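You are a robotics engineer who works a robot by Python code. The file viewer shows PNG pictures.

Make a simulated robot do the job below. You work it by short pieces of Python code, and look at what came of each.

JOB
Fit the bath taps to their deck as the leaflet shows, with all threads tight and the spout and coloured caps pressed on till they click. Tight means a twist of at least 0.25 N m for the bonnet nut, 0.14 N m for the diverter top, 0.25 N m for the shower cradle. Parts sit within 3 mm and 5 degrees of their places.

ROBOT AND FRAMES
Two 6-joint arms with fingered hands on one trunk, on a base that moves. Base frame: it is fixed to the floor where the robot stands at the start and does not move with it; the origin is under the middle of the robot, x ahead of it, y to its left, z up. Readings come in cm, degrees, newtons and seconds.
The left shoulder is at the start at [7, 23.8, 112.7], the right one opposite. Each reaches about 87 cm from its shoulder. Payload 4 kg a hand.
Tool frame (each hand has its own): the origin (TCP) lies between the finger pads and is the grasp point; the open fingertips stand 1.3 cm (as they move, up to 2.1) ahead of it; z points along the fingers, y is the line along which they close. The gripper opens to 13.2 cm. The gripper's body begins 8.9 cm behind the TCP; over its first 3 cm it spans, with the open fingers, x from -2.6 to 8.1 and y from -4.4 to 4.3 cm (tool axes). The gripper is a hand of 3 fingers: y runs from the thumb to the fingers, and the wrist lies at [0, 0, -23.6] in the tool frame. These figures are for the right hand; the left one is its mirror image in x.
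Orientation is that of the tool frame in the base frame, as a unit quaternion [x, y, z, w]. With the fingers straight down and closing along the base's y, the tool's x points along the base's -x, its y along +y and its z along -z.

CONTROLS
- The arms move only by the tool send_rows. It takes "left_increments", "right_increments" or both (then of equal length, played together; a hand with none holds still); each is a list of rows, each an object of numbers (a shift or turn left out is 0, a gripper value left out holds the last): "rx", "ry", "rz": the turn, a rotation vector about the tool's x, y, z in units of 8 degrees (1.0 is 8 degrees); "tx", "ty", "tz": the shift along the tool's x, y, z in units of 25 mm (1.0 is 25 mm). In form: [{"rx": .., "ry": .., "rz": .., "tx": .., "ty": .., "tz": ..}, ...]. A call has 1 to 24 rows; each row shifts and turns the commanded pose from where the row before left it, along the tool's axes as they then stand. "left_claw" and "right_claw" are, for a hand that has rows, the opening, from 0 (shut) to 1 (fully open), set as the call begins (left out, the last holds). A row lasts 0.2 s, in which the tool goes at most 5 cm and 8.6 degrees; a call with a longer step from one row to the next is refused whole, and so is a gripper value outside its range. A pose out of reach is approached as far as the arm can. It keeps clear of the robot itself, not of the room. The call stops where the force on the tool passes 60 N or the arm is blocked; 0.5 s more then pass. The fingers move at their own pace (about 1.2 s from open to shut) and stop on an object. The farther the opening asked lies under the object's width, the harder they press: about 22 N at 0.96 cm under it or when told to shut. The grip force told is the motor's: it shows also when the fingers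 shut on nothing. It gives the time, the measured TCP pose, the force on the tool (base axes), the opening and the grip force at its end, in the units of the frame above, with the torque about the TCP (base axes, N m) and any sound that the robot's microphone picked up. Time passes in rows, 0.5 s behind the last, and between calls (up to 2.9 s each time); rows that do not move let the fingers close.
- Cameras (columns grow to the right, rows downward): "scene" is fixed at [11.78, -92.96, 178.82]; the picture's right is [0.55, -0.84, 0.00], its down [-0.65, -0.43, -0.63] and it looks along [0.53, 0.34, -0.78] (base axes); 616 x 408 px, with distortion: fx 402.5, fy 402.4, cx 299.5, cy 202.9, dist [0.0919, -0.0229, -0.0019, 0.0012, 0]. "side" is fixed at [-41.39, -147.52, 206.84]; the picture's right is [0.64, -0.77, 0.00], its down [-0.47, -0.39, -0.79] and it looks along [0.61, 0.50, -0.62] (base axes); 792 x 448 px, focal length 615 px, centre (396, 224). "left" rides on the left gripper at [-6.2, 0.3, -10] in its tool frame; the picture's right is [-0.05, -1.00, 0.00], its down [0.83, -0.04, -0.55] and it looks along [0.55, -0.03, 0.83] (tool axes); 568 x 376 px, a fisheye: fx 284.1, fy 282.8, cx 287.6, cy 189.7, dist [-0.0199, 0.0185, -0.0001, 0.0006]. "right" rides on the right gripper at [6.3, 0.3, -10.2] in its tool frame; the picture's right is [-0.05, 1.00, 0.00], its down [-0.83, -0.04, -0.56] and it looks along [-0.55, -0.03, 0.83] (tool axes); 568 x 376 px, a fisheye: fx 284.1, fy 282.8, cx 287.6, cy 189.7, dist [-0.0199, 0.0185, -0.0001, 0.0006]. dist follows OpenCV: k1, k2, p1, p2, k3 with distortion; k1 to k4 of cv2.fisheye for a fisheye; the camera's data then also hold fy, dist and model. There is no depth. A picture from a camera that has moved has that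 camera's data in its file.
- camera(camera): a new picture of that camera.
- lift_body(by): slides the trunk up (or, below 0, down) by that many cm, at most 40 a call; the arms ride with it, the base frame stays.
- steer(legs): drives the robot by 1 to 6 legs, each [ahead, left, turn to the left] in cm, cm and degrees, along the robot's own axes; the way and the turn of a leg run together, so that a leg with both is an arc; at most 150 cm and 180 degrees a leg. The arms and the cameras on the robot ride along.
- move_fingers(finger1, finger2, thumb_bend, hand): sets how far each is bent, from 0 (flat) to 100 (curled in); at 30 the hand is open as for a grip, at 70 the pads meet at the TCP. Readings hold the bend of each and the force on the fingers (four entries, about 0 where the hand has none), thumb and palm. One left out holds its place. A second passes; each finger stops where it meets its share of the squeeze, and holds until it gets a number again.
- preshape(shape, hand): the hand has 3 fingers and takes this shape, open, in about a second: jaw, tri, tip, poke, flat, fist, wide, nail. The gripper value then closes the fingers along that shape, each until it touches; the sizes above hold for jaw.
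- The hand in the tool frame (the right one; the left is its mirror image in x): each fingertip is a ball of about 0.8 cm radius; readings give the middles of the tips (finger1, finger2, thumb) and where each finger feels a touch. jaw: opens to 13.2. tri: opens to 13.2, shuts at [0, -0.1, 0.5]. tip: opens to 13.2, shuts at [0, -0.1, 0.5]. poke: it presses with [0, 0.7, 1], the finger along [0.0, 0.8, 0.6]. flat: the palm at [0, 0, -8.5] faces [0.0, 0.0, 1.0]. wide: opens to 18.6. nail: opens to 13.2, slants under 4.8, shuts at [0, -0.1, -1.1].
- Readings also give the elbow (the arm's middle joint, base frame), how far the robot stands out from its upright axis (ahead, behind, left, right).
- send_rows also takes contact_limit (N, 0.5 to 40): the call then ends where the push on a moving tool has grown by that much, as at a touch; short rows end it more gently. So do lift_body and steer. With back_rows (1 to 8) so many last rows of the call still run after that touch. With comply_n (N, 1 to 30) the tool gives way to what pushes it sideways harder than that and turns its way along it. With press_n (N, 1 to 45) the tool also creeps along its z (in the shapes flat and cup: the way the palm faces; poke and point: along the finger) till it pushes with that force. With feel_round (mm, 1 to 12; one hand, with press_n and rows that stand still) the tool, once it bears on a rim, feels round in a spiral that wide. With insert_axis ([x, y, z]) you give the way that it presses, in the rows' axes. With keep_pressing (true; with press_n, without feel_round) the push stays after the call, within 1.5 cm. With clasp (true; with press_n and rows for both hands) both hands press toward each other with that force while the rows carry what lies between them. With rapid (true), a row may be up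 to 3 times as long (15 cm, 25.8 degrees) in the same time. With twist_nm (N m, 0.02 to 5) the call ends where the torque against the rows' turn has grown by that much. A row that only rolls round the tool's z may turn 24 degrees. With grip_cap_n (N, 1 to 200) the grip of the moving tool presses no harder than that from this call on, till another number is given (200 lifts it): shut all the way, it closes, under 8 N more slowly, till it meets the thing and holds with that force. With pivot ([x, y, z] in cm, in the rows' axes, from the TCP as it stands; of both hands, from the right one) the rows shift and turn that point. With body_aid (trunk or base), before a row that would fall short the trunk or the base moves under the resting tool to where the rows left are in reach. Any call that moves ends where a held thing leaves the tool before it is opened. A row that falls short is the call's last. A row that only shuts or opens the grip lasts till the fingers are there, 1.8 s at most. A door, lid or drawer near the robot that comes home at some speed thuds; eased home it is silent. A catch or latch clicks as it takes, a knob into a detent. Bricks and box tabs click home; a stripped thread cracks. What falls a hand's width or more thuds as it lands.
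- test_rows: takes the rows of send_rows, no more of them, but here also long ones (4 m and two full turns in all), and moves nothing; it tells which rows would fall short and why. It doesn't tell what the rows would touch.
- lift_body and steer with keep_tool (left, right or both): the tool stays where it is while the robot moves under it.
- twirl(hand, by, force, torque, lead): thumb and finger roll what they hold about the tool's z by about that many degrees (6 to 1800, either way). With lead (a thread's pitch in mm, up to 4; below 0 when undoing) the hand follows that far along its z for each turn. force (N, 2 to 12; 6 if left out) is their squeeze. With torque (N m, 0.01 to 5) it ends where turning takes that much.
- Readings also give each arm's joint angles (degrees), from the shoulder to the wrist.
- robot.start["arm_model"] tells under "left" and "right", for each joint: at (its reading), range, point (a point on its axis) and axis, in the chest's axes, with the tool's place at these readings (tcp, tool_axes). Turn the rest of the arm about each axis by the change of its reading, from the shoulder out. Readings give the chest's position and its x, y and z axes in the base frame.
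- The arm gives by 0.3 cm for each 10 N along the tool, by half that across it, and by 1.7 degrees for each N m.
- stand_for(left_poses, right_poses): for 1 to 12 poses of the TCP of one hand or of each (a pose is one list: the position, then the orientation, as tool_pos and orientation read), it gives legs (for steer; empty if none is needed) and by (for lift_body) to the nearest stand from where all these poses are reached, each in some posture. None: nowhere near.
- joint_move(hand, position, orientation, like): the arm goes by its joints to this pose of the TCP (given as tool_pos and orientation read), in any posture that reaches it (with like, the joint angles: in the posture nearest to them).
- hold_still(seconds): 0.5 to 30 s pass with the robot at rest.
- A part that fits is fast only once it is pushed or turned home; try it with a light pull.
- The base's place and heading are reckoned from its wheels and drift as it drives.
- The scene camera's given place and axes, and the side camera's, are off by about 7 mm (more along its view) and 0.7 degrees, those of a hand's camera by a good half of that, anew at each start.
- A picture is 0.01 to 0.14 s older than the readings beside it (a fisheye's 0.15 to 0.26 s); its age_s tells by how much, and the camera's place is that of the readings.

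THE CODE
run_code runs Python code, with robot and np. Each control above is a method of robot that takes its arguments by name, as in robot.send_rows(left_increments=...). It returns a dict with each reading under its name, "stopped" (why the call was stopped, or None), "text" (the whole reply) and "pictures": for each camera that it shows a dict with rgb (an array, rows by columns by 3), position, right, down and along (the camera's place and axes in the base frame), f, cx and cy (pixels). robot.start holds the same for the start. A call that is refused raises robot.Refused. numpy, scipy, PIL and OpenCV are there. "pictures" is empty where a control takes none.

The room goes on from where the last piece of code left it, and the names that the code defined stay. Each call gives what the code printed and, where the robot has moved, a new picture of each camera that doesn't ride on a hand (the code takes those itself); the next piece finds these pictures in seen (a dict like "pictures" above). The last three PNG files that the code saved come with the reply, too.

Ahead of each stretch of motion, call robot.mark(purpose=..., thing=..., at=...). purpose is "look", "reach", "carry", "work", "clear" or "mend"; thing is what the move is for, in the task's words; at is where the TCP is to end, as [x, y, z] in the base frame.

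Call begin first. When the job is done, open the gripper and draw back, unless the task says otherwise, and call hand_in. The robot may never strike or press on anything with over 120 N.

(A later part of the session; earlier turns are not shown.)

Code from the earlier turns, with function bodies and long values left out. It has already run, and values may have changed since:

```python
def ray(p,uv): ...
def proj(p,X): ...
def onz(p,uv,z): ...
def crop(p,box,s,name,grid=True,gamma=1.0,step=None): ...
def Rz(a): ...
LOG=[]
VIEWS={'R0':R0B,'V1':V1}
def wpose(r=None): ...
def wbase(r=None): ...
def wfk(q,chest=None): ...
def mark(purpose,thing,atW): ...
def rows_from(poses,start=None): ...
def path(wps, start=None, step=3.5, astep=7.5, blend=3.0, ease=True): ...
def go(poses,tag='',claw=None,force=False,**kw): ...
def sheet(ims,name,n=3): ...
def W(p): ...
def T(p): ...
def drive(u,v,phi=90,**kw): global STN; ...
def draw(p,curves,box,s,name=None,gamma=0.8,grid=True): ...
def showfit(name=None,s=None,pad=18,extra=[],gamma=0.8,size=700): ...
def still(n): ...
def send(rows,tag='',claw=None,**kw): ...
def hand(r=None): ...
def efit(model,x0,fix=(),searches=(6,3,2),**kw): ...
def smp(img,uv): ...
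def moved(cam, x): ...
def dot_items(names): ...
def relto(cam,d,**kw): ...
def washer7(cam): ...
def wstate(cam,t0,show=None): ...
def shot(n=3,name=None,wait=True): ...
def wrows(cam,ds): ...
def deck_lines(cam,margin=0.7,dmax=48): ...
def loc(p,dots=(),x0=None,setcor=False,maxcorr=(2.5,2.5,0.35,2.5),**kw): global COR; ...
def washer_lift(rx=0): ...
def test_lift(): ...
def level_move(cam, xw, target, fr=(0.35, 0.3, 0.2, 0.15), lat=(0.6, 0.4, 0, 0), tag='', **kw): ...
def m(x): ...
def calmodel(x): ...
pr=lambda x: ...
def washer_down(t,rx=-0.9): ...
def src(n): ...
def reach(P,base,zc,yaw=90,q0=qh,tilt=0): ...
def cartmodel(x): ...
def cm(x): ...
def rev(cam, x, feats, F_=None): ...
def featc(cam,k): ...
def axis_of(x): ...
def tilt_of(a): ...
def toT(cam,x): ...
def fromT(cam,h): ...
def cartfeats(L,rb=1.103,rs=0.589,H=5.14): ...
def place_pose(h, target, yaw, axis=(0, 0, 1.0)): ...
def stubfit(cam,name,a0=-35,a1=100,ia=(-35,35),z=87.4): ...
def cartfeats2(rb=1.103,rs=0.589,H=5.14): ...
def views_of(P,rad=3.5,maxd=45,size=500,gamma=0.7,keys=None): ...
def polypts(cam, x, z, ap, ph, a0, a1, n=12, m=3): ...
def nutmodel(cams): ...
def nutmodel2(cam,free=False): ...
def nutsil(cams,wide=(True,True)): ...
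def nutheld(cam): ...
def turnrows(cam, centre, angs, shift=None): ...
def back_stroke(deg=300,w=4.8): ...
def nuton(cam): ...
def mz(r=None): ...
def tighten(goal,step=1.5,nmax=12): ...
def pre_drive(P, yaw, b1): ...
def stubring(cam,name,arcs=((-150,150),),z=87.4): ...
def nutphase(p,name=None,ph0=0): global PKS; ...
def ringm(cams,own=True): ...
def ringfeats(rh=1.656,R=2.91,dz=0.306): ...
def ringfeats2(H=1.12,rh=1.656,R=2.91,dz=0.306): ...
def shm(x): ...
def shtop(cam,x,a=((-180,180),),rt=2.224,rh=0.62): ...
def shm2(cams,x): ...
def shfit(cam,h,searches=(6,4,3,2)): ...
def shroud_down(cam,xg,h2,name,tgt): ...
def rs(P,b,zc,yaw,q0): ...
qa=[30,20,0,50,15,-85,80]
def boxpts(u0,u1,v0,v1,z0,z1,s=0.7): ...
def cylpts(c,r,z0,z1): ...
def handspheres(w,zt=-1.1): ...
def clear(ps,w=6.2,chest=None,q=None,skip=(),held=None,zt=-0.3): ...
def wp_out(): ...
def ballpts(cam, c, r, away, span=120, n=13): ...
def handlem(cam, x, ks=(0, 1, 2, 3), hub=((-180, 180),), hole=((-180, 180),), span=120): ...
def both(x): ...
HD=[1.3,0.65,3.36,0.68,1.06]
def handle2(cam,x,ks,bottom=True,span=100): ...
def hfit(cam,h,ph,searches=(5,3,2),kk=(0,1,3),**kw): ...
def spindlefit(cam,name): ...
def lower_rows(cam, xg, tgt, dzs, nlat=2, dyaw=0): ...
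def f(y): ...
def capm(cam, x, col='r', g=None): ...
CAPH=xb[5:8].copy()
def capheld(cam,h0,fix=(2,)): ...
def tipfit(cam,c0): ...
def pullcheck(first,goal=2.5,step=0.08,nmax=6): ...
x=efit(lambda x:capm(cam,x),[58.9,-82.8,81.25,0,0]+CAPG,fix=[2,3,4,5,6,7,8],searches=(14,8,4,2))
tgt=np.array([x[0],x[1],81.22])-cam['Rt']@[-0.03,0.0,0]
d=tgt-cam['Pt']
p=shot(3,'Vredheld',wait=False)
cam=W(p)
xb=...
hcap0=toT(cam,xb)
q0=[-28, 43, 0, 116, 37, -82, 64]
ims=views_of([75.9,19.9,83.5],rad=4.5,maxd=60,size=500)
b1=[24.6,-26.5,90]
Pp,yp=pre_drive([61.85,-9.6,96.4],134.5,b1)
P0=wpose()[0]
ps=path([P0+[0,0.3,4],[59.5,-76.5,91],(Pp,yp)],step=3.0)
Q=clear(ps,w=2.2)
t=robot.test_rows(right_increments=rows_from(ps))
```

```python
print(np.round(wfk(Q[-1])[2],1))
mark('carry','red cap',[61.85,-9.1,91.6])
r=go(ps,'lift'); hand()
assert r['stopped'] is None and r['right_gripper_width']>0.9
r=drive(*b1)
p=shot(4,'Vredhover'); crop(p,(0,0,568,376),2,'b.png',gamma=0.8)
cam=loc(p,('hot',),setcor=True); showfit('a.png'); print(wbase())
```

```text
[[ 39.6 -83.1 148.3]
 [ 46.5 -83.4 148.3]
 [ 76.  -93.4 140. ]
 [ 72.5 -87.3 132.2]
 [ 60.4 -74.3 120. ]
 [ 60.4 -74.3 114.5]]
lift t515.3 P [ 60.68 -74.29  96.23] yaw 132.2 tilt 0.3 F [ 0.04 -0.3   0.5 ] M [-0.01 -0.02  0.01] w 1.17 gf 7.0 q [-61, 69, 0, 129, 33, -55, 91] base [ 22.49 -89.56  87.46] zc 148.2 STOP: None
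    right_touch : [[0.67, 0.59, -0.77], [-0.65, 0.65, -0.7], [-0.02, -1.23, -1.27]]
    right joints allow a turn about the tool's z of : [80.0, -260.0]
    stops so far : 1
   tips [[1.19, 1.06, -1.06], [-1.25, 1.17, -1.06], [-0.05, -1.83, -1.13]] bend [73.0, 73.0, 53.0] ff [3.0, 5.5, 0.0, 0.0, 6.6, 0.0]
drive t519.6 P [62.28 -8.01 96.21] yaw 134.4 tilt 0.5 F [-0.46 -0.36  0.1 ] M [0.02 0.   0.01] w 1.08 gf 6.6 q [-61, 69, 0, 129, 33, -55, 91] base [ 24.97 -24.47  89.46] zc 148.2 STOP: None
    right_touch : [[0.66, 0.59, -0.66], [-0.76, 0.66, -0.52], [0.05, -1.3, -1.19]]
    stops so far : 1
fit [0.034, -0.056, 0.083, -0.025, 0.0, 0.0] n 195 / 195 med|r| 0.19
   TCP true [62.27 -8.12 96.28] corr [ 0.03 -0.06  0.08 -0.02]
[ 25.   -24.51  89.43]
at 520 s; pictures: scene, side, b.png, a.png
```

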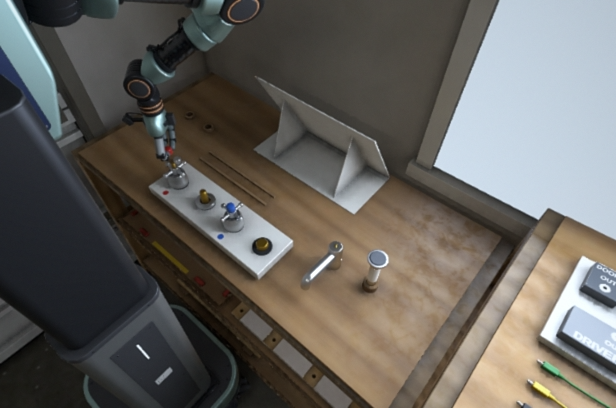

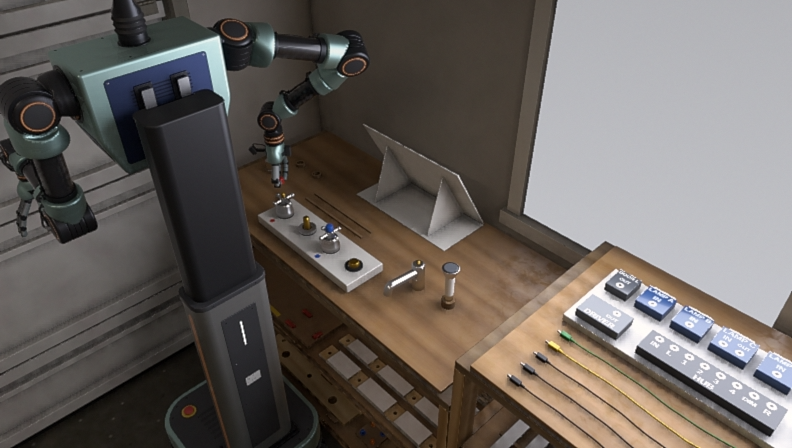

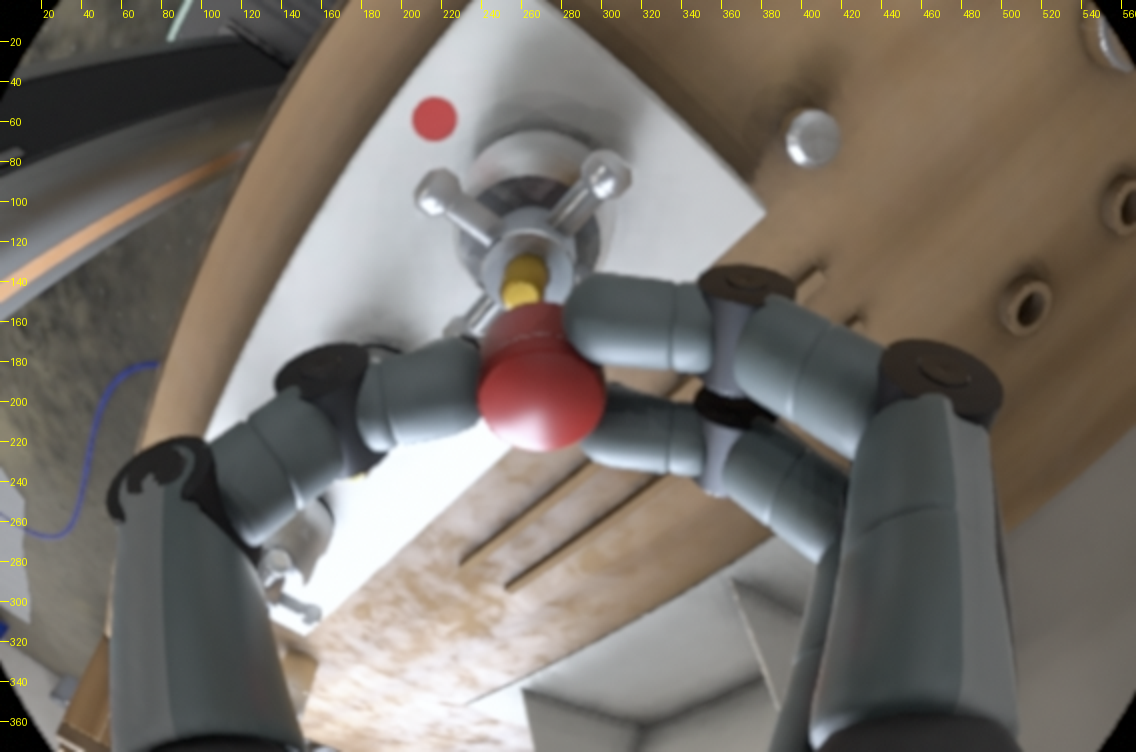

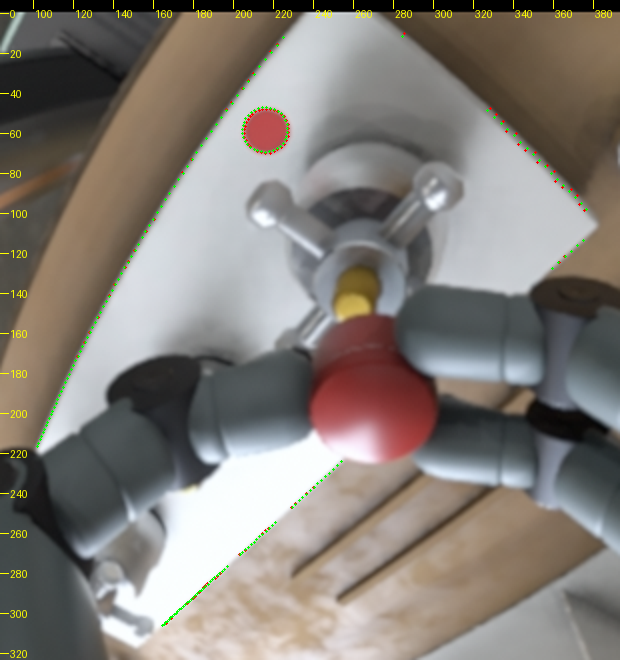

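```python
xg=capheld(cam,hcap0,fix=(2,3,4)); ims=showfit(size=600); print('in tool',toT(cam,xg))
xs=tipfit(cam,[61.87,-9.1]); ims+=showfit(size=600); sheet(ims,'a.png',2)
x=efit(lambda x:handlem(cam,np.r_[x,HD],ks=(0,3),hub=((-100,100),),hole=((-80,80),),span=100),[61.85,-9.1,91.6,0,0,180],fix=[2,3,4],searches=(5,3,2),minmag=1.5)
```

```text
fit [62.257, -8.297, 96.321, -0.476, -0.237] n 84 / 88 med|r| 0.36
in tool (array([-0.11, -0.13, -0.04]), array([ 0.,  0., -1.]))
fit [61.946, -9.102, 93.0, 0.0, 0.0] n 86 / 88 med|r| 0.45
fit [61.959, -9.072, 91.6, 0.0, 0.0, 180.86] n 93 / 98 med|r| 0.81
at 520 s; pictures: a.png
```

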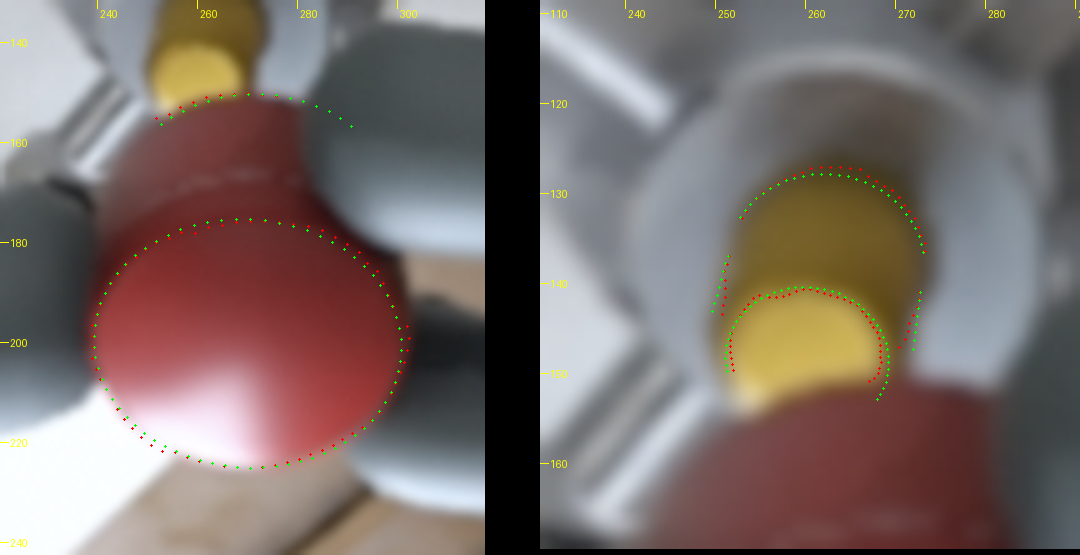

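```python
tg=[61.93,-9.1]; xg2=np.r_[xg[:3],0,0]
r=send(lower_rows(cam,xg2,tg,[0.7,0.9,0.6,0.3],nlat=3),'centre',contact_limit=3.5)
p=shot(3); cam=loc(p,('hot',)); xg=capheld(cam,hcap0,fix=(2,3,4)); print('in tool',toT(cam,xg)); crop(p,(150,40,420,260),4,'b.png',gamma=0.8)
```

```text
centre t521.6 P [61.89 -9.08 93.63] yaw 134.4 tilt 0.4 F [0.62 0.68 0.1 ] M [0.02 0.03 0.  ] w 1.15 gf 7.0 q [-57, 54, 0, 125, 31, -60, 78] base [ 25.   -24.51  89.43] zc 148.2 STOP: None
    right_touch : [[0.72, 0.6, -0.83], [-0.61, 0.7, -0.58], [-0.02, -1.21, -1.13]]
    right joints allow a turn about the tool's z of : [90.0, -250.0]
    stops so far : 1
fit [-0.039, 0.166, 0.055, 0.067, 0.0, 0.0] n 173 / 175 med|r| 0.20
   TCP true [61.95 -8.93 93.74] corr [-0.04  0.17  0.06  0.07]
fit [61.909, -9.103, 93.784, -0.463, -0.279] n 84 / 88 med|r| 0.57
in tool (array([-0.1 , -0.15, -0.05]), array([ 0.,  0., -1.]))
at 522 s; pictures: scene, side, b.png
```

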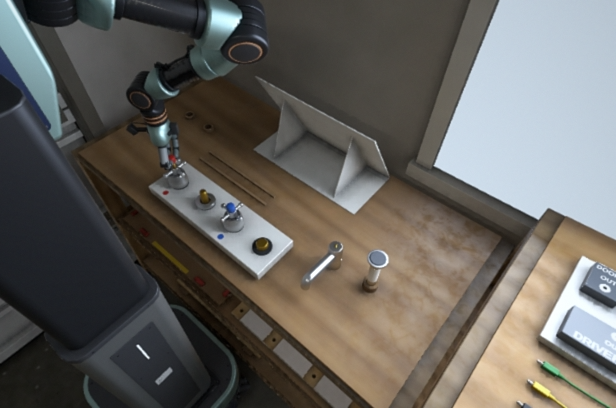

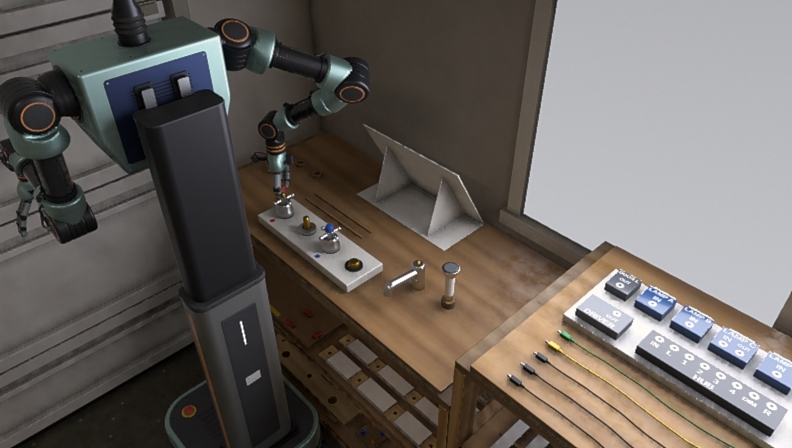

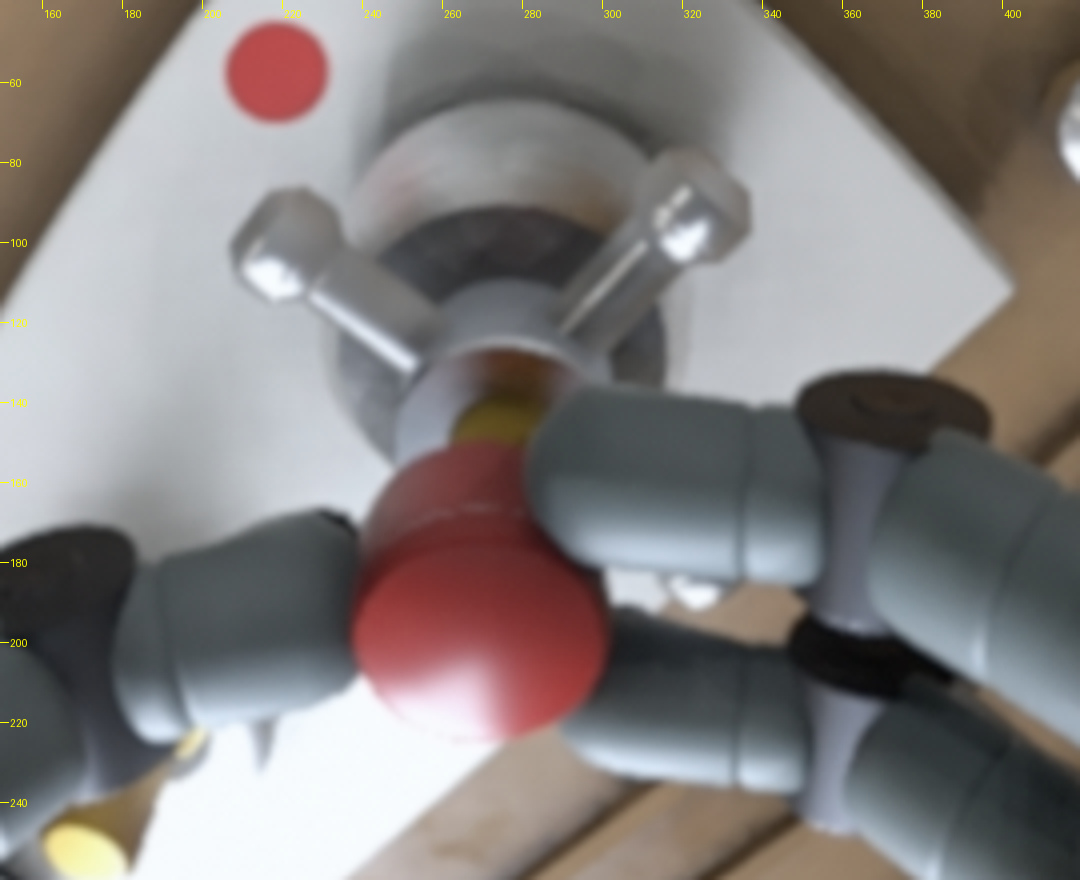

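```python
xg2=np.r_[xg[:3],0,0]
r=send(lower_rows(cam,xg2,tg,[0.4,0.3,0.3,0.3,0.3,0.25,0.2,0.15,0.1],nlat=1),'lower',contact_limit=3.5); hand()
p=shot(3,wait=False); crop(p,(150,60,420,280),4,'b.png',gamma=0.8)
cam=loc(p,('hot',)); xg=capheld(cam,hcap0,fix=(3,4)); print(toT(cam,xg))
```

```text
lower t523.7 P [61.93 -8.85 92.64] yaw 134.4 tilt 0.4 F [ 0.55 -0.33  0.  ] M [-0.01  0.02 -0.02] w 1.16 gf 6.4 q [-54, 50, 0, 123, 30, -62, 73] base [ 25.   -24.51  89.43] zc 148.2 STOP: stopped in row 5 (right hand): the force on the tool changed by as much as was asked; the commanded pose now lies on the row's line, as far along as the tool got
    right_touch : [[0.71, 0.56, -0.71], [-0.69, 0.7, -0.59], [0.11, -1.14, -1.19]]
    right joints allow a turn about the tool's z of : [90.0, -240.0]
    stops so far : 1
    stopped in row 5 (right hand) : the force on the tool changed by as much as was asked; the commanded pose now lies on the row's line, as far along as the tool got
   tips [[1.19, 1.06, -1.06], [-1.16, 1.15, -1.1], [-0.05, -1.8, -1.15]] bend [73.0, 73.0, 53.0] ff [3.0, 6.7, 0.0, 0.0, 7.0, 0.1]
fit [0.027, 0.021, 0.076, 0.11, 0.0, 0.0] n 168 / 176 med|r| 0.20
   TCP true [61.99 -8.87 92.62] corr [0.03 0.02 0.08 0.11]
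fit [61.918, -9.003, 92.749, -0.495, -0.29] n 86 / 88 med|r| 0.36
(array([-0.05, -0.14, -0.13]), array([ 0.,  0., -1.]))
at 524 s; pictures: scene, side, b.png
```

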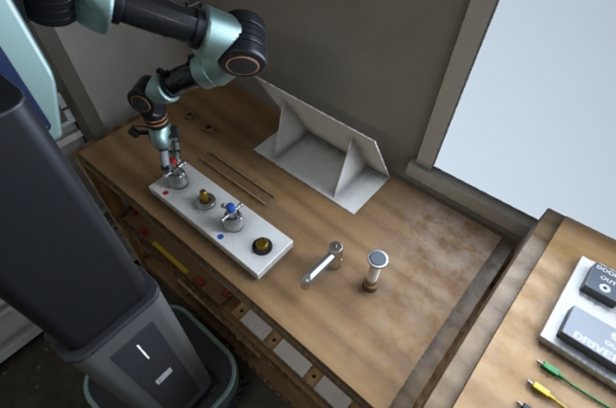

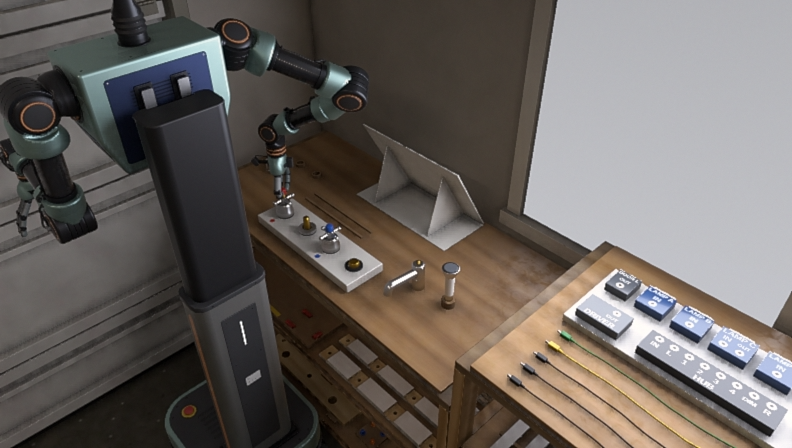

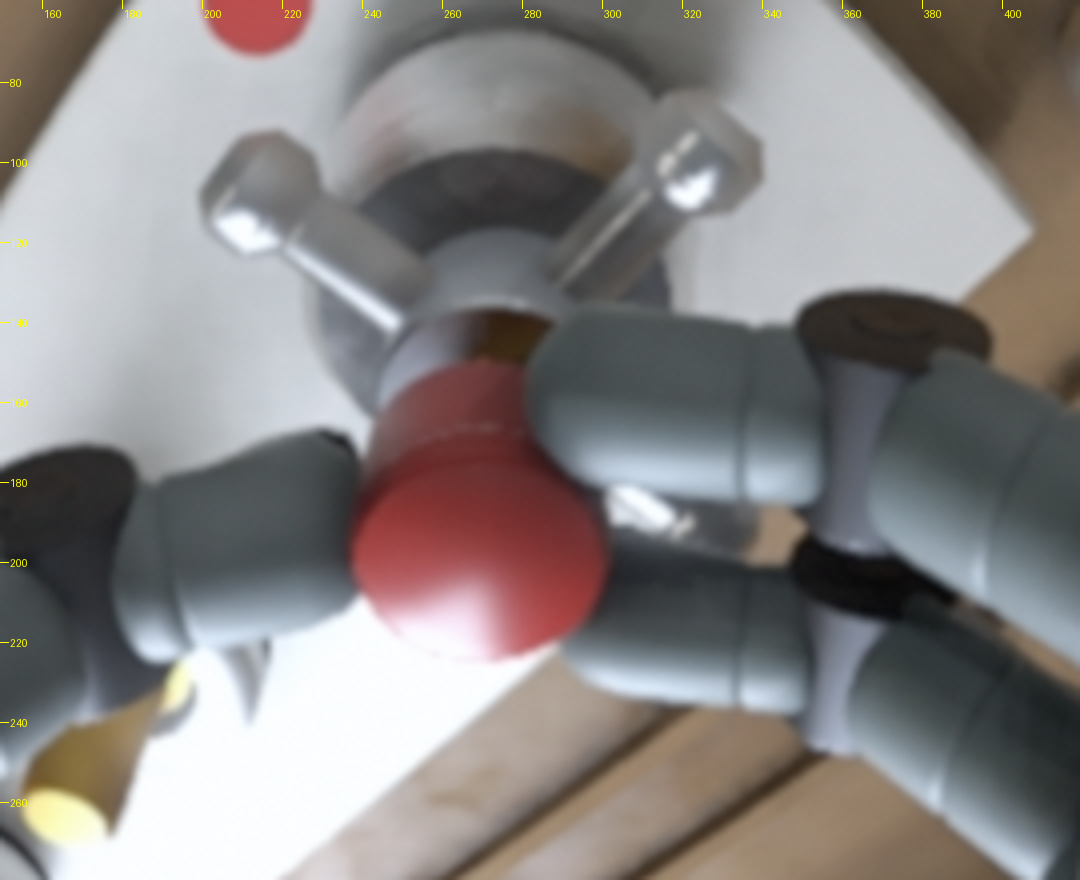

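```python
xg2=np.r_[xg[:3],0,0]
r=send(lower_rows(cam,xg2,[61.93,-9.09],[0.05,0.2,0.25,0.25,0.2,0.15,0.1],nlat=1),'lower',contact_limit=3.5); hand()
p=shot(3,wait=False); crop(p,(150,60,420,280),4,'b.png',gamma=0.8)
cam=loc(p,('hot',)); xg=capheld(cam,hcap0,fix=(3,4)); print(toT(cam,xg))
```

```text
lower t525.8 P [62.11 -9.04 91.55] yaw 134.4 tilt 0.4 F [0.09 1.63 1.7 ] M [-0.03 -0.   -0.01] w 1.18 gf 6.7 q [-53, 47, 0, 121, 29, -62, 70] base [ 24.99 -24.51  89.43] zc 148.2 STOP: stopped in row 7 (right hand): the force on the tool changed by as much as was asked; the commanded pose now lies on the row's line, as far along as the tool got
    right_touch : [[0.69, 0.59, -0.59], [-0.73, 0.69, -0.59], [0.0, -1.26, -1.22]]
    right joints allow a turn about the tool's z of : [100.0, -240.0]
    stops so far : 1
    stopped in row 7 (right hand) : the force on the tool changed by as much as was asked; the commanded pose now lies on the row's line, as far along as the tool got
   tips [[1.19, 1.06, -1.06], [-1.16, 1.15, -1.1], [-0.05, -1.8, -1.15]] bend [73.0, 73.0, 53.0] ff [4.3, 6.6, 0.0, 0.0, 6.9, 0.0]
fit [-0.045, 0.1, 0.13, 0.079, 0.0, 0.0] n 160 / 168 med|r| 0.22
   TCP true [62.03 -8.94 91.67] corr [-0.05  0.1   0.13  0.08]
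fit [61.944, -9.051, 91.837, -0.424, -0.285] n 79 / 88 med|r| 0.46
(array([-0.02, -0.15, -0.17]), array([ 0.,  0., -1.]))
at 526 s; pictures: scene, side, b.png
```

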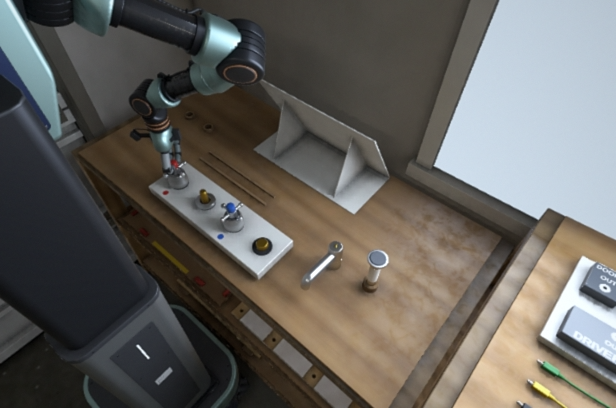

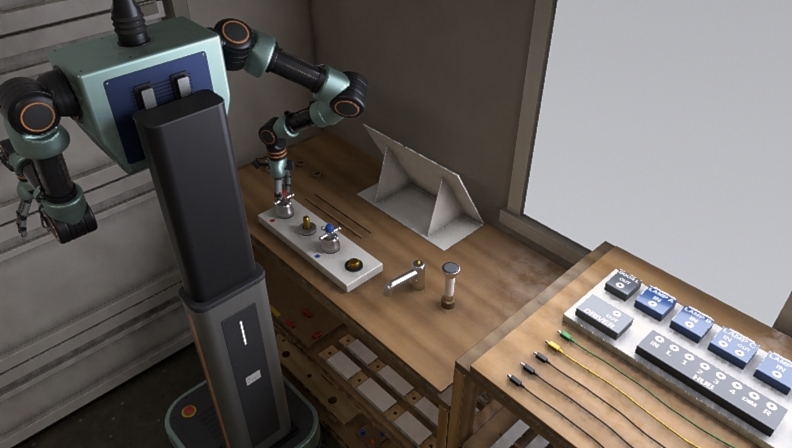

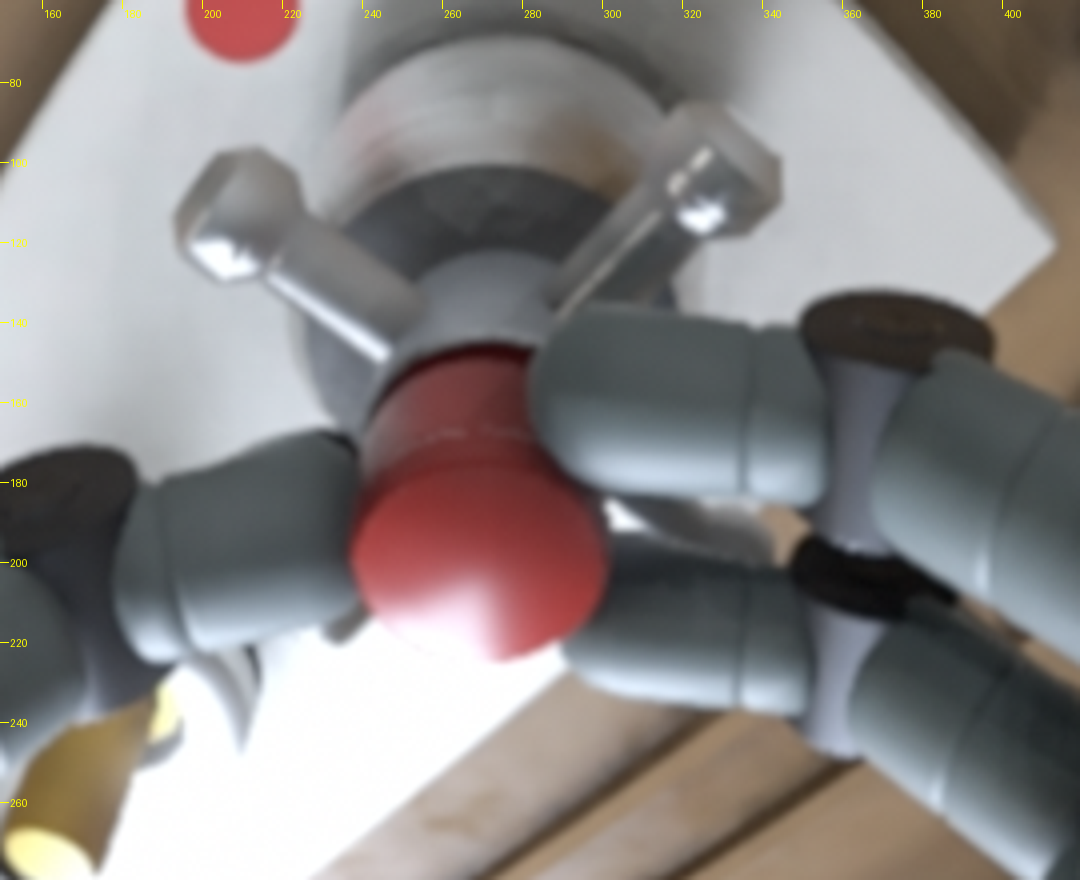

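```python
mark('work','red cap',[62.0,-8.95,91.45])
r=send(still(2),'firm',claw=0,grip_cap_n=200); h1=r.get('heard')
r=send(still(6),'press',press_n=14); hand()
if h1 or r.get('heard'):
    r=pullcheck(0.62)
p=shot(3,wait=False); crop(p,(150,60,420,280),4,'b.png',gamma=0.8)
cam=loc(p,('hot',)); xg=capheld(cam,hcap0,fix=(3,4)); print(toT(cam,xg))
```

```text
firm t526.6 P [62.11 -9.05 91.56] yaw 134.4 tilt 0.4 F [0.23 2.15 2.  ] M [ 0.01  0.   -0.01] w 1.06 gf 22.6 q [-53, 47, 0, 121, 29, -62, 70] base [ 24.99 -24.51  89.43] zc 148.2 STOP: None
    left_mean force : [0.07, -0.08, 0.24]
    right_mean force : [-0.07, 1.75, 0.96]
    right_touch : [[0.68, 0.64, -0.51], [-0.65, 0.68, -0.52], [0.15, -1.15, -0.9]]
    right joints allow a turn about the tool's z of : [100.0, -240.0]
    stops so far : 1
press t528.0 P [62.06 -9.15 91.36] yaw 134.5 tilt 0.5 F [ 4.41  0.97 12.2 ] M [ 0.03 -0.05 -0.02] w 1.24 gf 22.0 q [-53, 46, 0, 120, 29, -62, 70] base [ 25.   -24.51  89.43] zc 148.2 STOP: None
    left_mean force : [0.17, 0.02, 0.06]
    right_mean force : [3.59, 1.43, 11.01]
    right_touch : [[0.69, 0.6, -0.51], [-0.7, 0.7, -0.5], [0.12, -1.3, -0.89]]
    right joints allow a turn about the tool's z of : [100.0, -240.0]
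    heard : snap
    stops so far : 1
   tips [[1.13, 1.22, -1.1], [-1.18, 1.22, -1.26], [-0.02, -1.8, -1.24]] bend [73.0, 73.0, 54.0] ff [12.8, 18.6, 0.1, 0.0, 20.9, 0.0]
ease t528.9 P [61.89 -9.05 91.42] yaw 134.4 tilt 0.5 F [ 1.44  2.1  -3.3 ] M [ 0.04 -0.08  0.  ] w 1.09 gf 22.2 q [-53, 46, 0, 121, 29, -62, 70] base [ 24.99 -24.51  89.43] zc 148.0 STOP: None
    left_mean force : [0.28, 0.42, 0.48]
    right_mean force : [0.95, 1.57, -2.11]
    right_touch : [[0.72, 0.54, -0.47], [-0.69, 0.67, -0.5], [0.05, -1.15, -0.92]]
    right joints allow a turn about the tool's z of : [100.0, -240.0]
    stops so far : 1
  Fz -3.0 z 91.42 
fit [-0.035, 0.221, 0.098, 0.027, 0.0, 0.0] n 160 / 169 med|r| 0.22
   TCP true [62.   -8.92 91.52] corr [-0.04  0.22  0.1   0.03]
fit [61.956, -9.049, 91.654, -0.444, -0.458] n 80 / 88 med|r| 0.52
(array([-0.07, -0.12, -0.13]), array([ 0.,  0., -1.]))
at 530 s; pictures: scene, side, b.png
```

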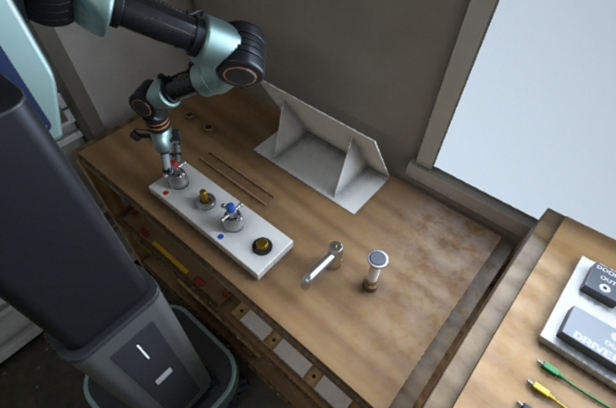

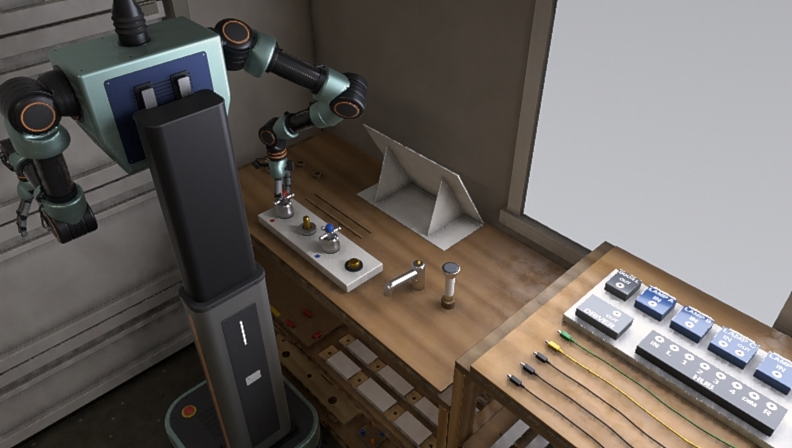

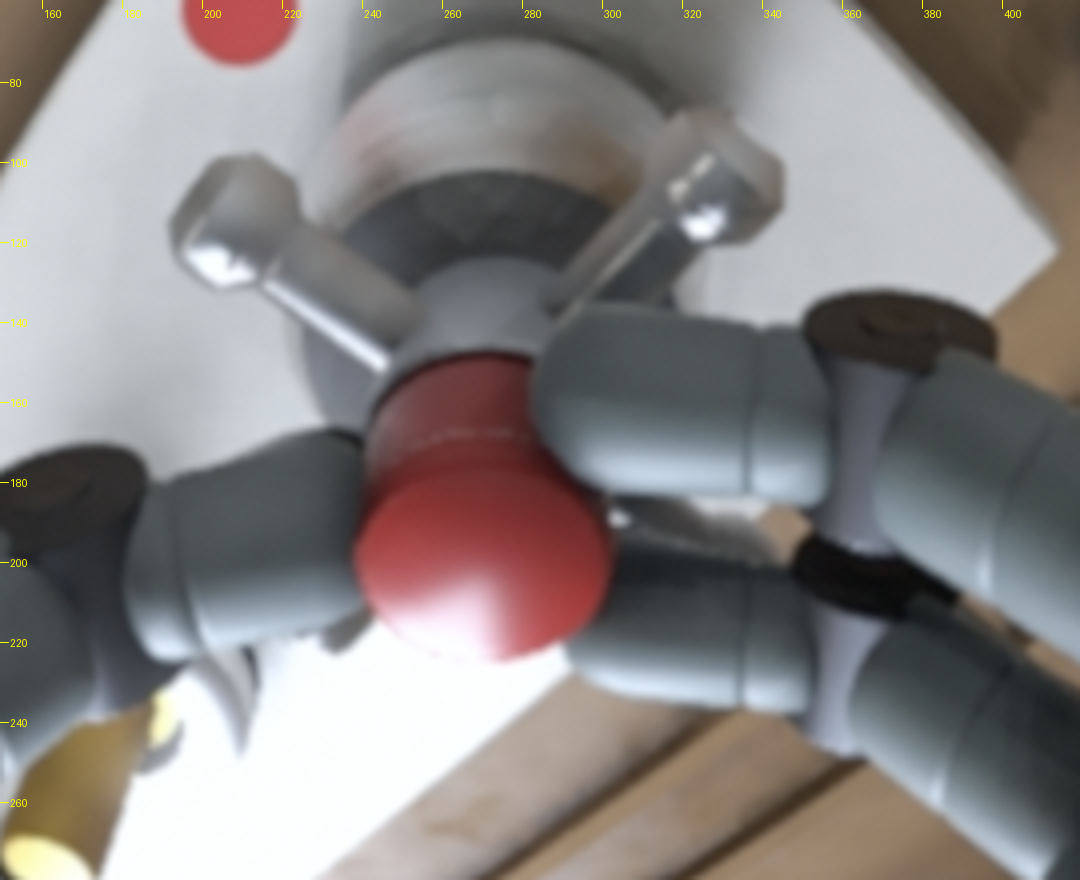

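```python
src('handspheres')
cs=[W(VIEWS[k]) for k in ('V36','V37','V39')]
def crtop(cam,x): return rev(cam,x,[('a',0,x[5],-180,180),('a',0,x[6],-180,180)])
X=efit(lambda x:sum([crtop(c,x) for c in cs],[]),[75.9,19.9,86.0,0,0,1.9,1.2],fix=[3,4],searches=(8,5,3,2))
showfit('a.png',size=450)
```

```text
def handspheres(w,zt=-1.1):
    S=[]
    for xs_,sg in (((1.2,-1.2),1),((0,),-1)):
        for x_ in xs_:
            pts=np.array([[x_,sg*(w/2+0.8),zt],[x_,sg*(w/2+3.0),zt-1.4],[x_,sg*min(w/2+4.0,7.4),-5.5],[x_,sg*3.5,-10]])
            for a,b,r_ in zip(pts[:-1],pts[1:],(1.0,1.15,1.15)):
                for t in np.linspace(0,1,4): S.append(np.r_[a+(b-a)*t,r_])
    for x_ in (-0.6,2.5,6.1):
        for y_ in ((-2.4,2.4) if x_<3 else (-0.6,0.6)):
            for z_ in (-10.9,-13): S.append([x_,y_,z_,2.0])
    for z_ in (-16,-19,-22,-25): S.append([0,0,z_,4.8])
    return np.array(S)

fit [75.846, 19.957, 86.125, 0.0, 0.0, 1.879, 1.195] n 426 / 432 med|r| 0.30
at 530 s; pictures: a.png
```

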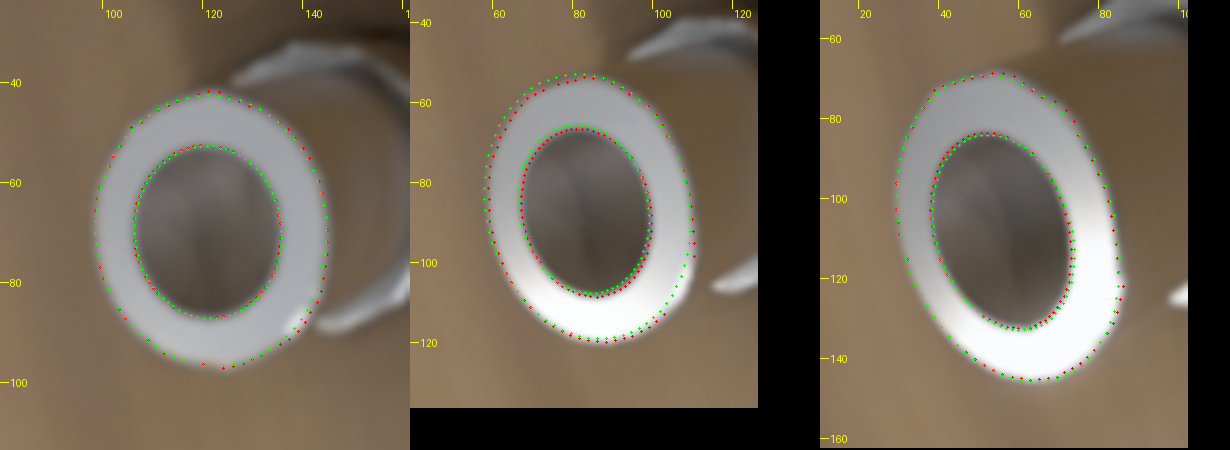

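```python
c=cs[2]
def ring(c0,r,z,n=72): 
    a=np.linspace(0,2*np.pi,n); return np.c_[c0[0]+r*np.cos(a),c0[1]+r*np.sin(a),z+0*a]
# corner of the 12-gon seen in V39 and V37, V36
for k,uv in (('V39',(126.5,103.5)),('V37',(143,86.5)),('V38',(89.5,104))):
    cc=W(VIEWS[k]); print(k,[ (z,np.round(np.linalg.norm(onz(cc,np.array(uv),z)[:2]-X[:2]),2)) for z in (82.5,83,83.3,83.6,84)])
for k,uv in (('V39',(137,82)),('V37',(153,67)),('V38',(105,85))):
    cc=W(VIEWS[k]); print(k,'bottom',np.round(np.linalg.norm(onz(cc,np.array(uv),81.25)[:2]-X[:2]),2))
ims=[]
for k,box in (('V39',(20,30,150,160)),('V38',(0,35,130,190))):
    cc=W(VIEWS[k]); ims.append(draw(cc,[proj(cc,ring(X,2.3,81.25)),proj(cc,ring(X,2.3,83.15)),proj(cc,ring(X,1.88,83.35)),proj(cc,ring(X,1.88,86.12))],box,6,gamma=0.6))
sheet(ims,'a.png',2)
```

```text
V39 [(82.5, np.float64(2.15)), (83, np.float64(2.37)), (83.3, np.float64(2.51)), (83.6, np.float64(2.67)), (84, np.float64(2.88))]
V37 [(82.5, np.float64(2.26)), (83, np.float64(2.45)), (83.3, np.float64(2.57)), (83.6, np.float64(2.69)), (84, np.float64(2.87))]
V38 [(82.5, np.float64(1.95)), (83, np.float64(2.36)), (83.3, np.float64(2.6)), (83.6, np.float64(2.85)), (84, np.float64(3.19))]
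V39 bottom 2.01
V37 bottom 2.19
V38 bottom 2.12
at 530 s; pictures: a.png
```

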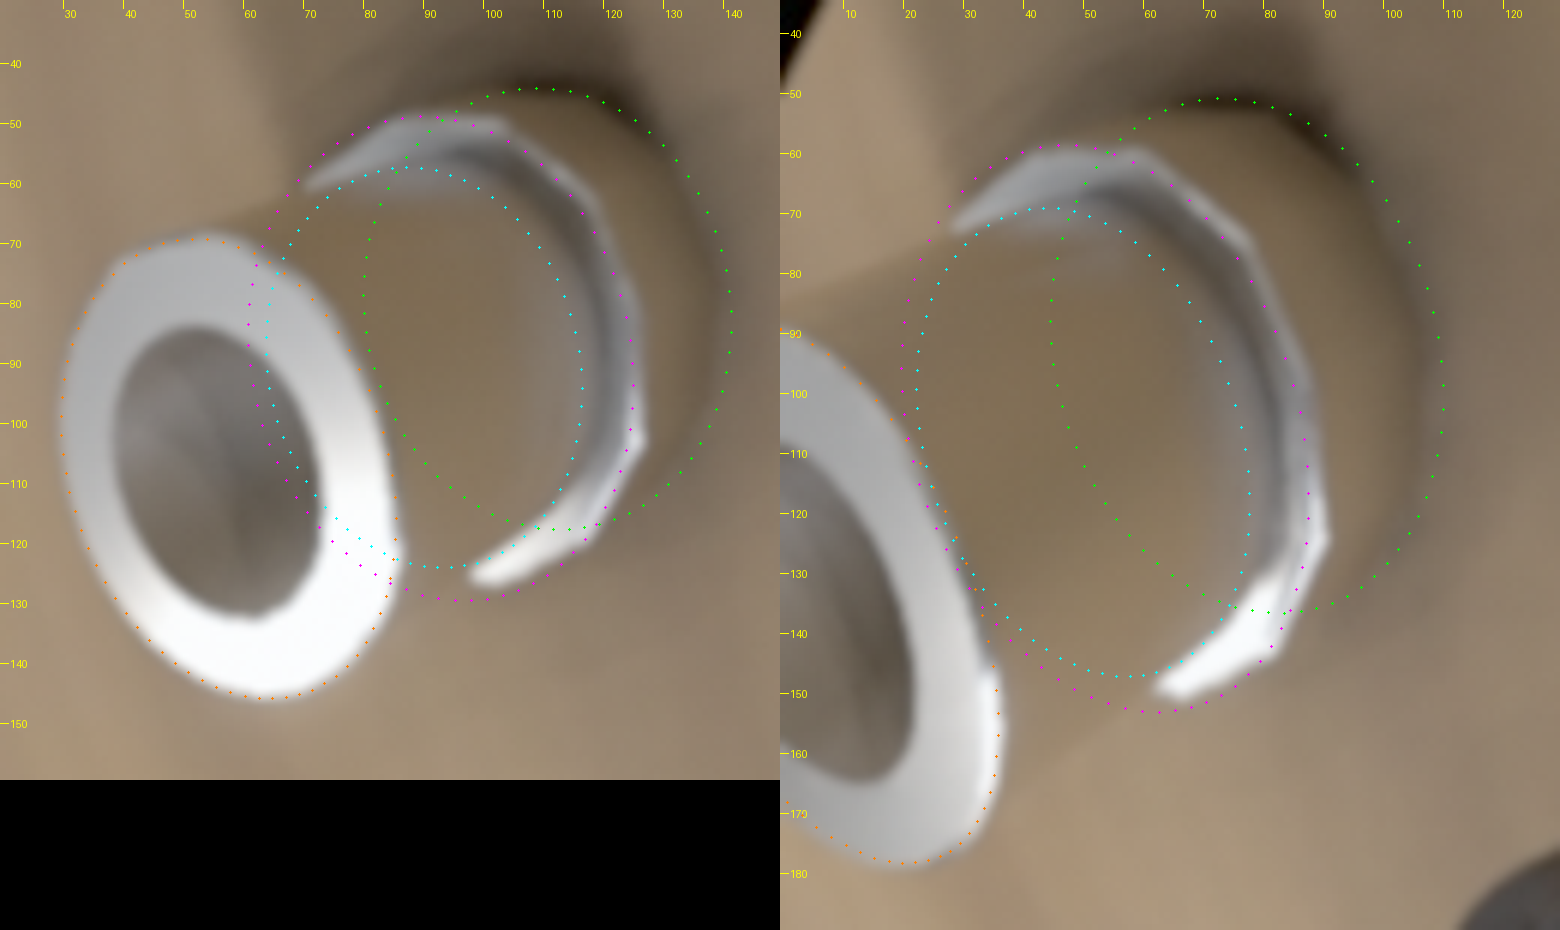

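```python
def onx(c,uv,x):
    d=ray(c,np.array(uv,float)); o=np.array(c['position']); return o+d*(x-o[0])/d[0]
for k in ('V_hothandle','Vred'):
    c=T(VIEWS[k]); print(k,VIEWS[k]['tips'].tolist())
    crop(VIEWS[k],(300,100,568,376),4,'a.png' if k=='Vred' else 'b.png',gamma=0.7)
c=T(VIEWS['Vred'])
for x_ in (1.9,2.1):
    print('f1 distal disc',onx(c,(424,146),x_),'outer',onx(c,(448,152),x_),'mid disc',onx(c,(514,197),x_),'outer',onx(c,(543,212),x_))
    print('th distal disc',onx(c,(133,185),x_-1.2),'outer',onx(c,(111,196),x_-1.2),'mid disc',onx(c,(65,244),x_-1.2),'outer',onx(c,(40,257),x_-1.2))
print([ (k,VIEWS[k]['tips'].round(1).tolist()) for k in ('V1','V2','V4','V6','V8') if 'tips' in VIEWS[k]])
```

```text
V_hothandle [[1.28, 3.22, -1.11], [-1.19, 3.2, -1.15], [-0.06, -3.34, -1.18]]
Vred [[1.16, 2.87, -1.05], [-1.2, 2.93, -1.0], [-0.03, -3.02, -1.16]]
f1 distal disc [ 1.9   5.07 -1.81] outer [ 1.9   5.79 -2.25] mid disc [ 1.9   6.68 -4.87] outer [ 1.9   7.28 -5.62]
th distal disc [ 0.7  -5.37 -1.54] outer [ 0.7  -6.05 -2.23] mid disc [ 0.7  -6.55 -4.88] outer [ 0.7  -7.34 -5.56]
f1 distal disc [ 2.1   4.83 -2.23] outer [ 2.1   5.52 -2.64] mid disc [ 2.1   6.36 -5.13] outer [ 2.1   6.93 -5.83]
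th distal disc [ 0.9  -5.12 -1.86] outer [ 0.9  -5.78 -2.53] mid disc [ 0.9  -6.26 -5.08] outer [ 0.9  -7.01 -5.73]
[('V1', [[1.2, 7.4, 0.5], [-1.2, 7.5, 0.5], [-0.0, -7.5, 0.4]]), ('V4', [[1.2, 7.4, 0.5], [-1.2, 7.5, 0.5], [-0.0, -7.5, 0.4]]), ('V6', [[1.2, 4.4, 0.4], [-1.2, 4.3, 0.4], [-0.0, -4.4, 0.4]]), ('V8', [[1.2, 3.8, 0.0], [-1.2, 3.8, 0.0], [-0.0, -3.9, -0.1]])]
at 530 s; pictures: b.png, a.png
```

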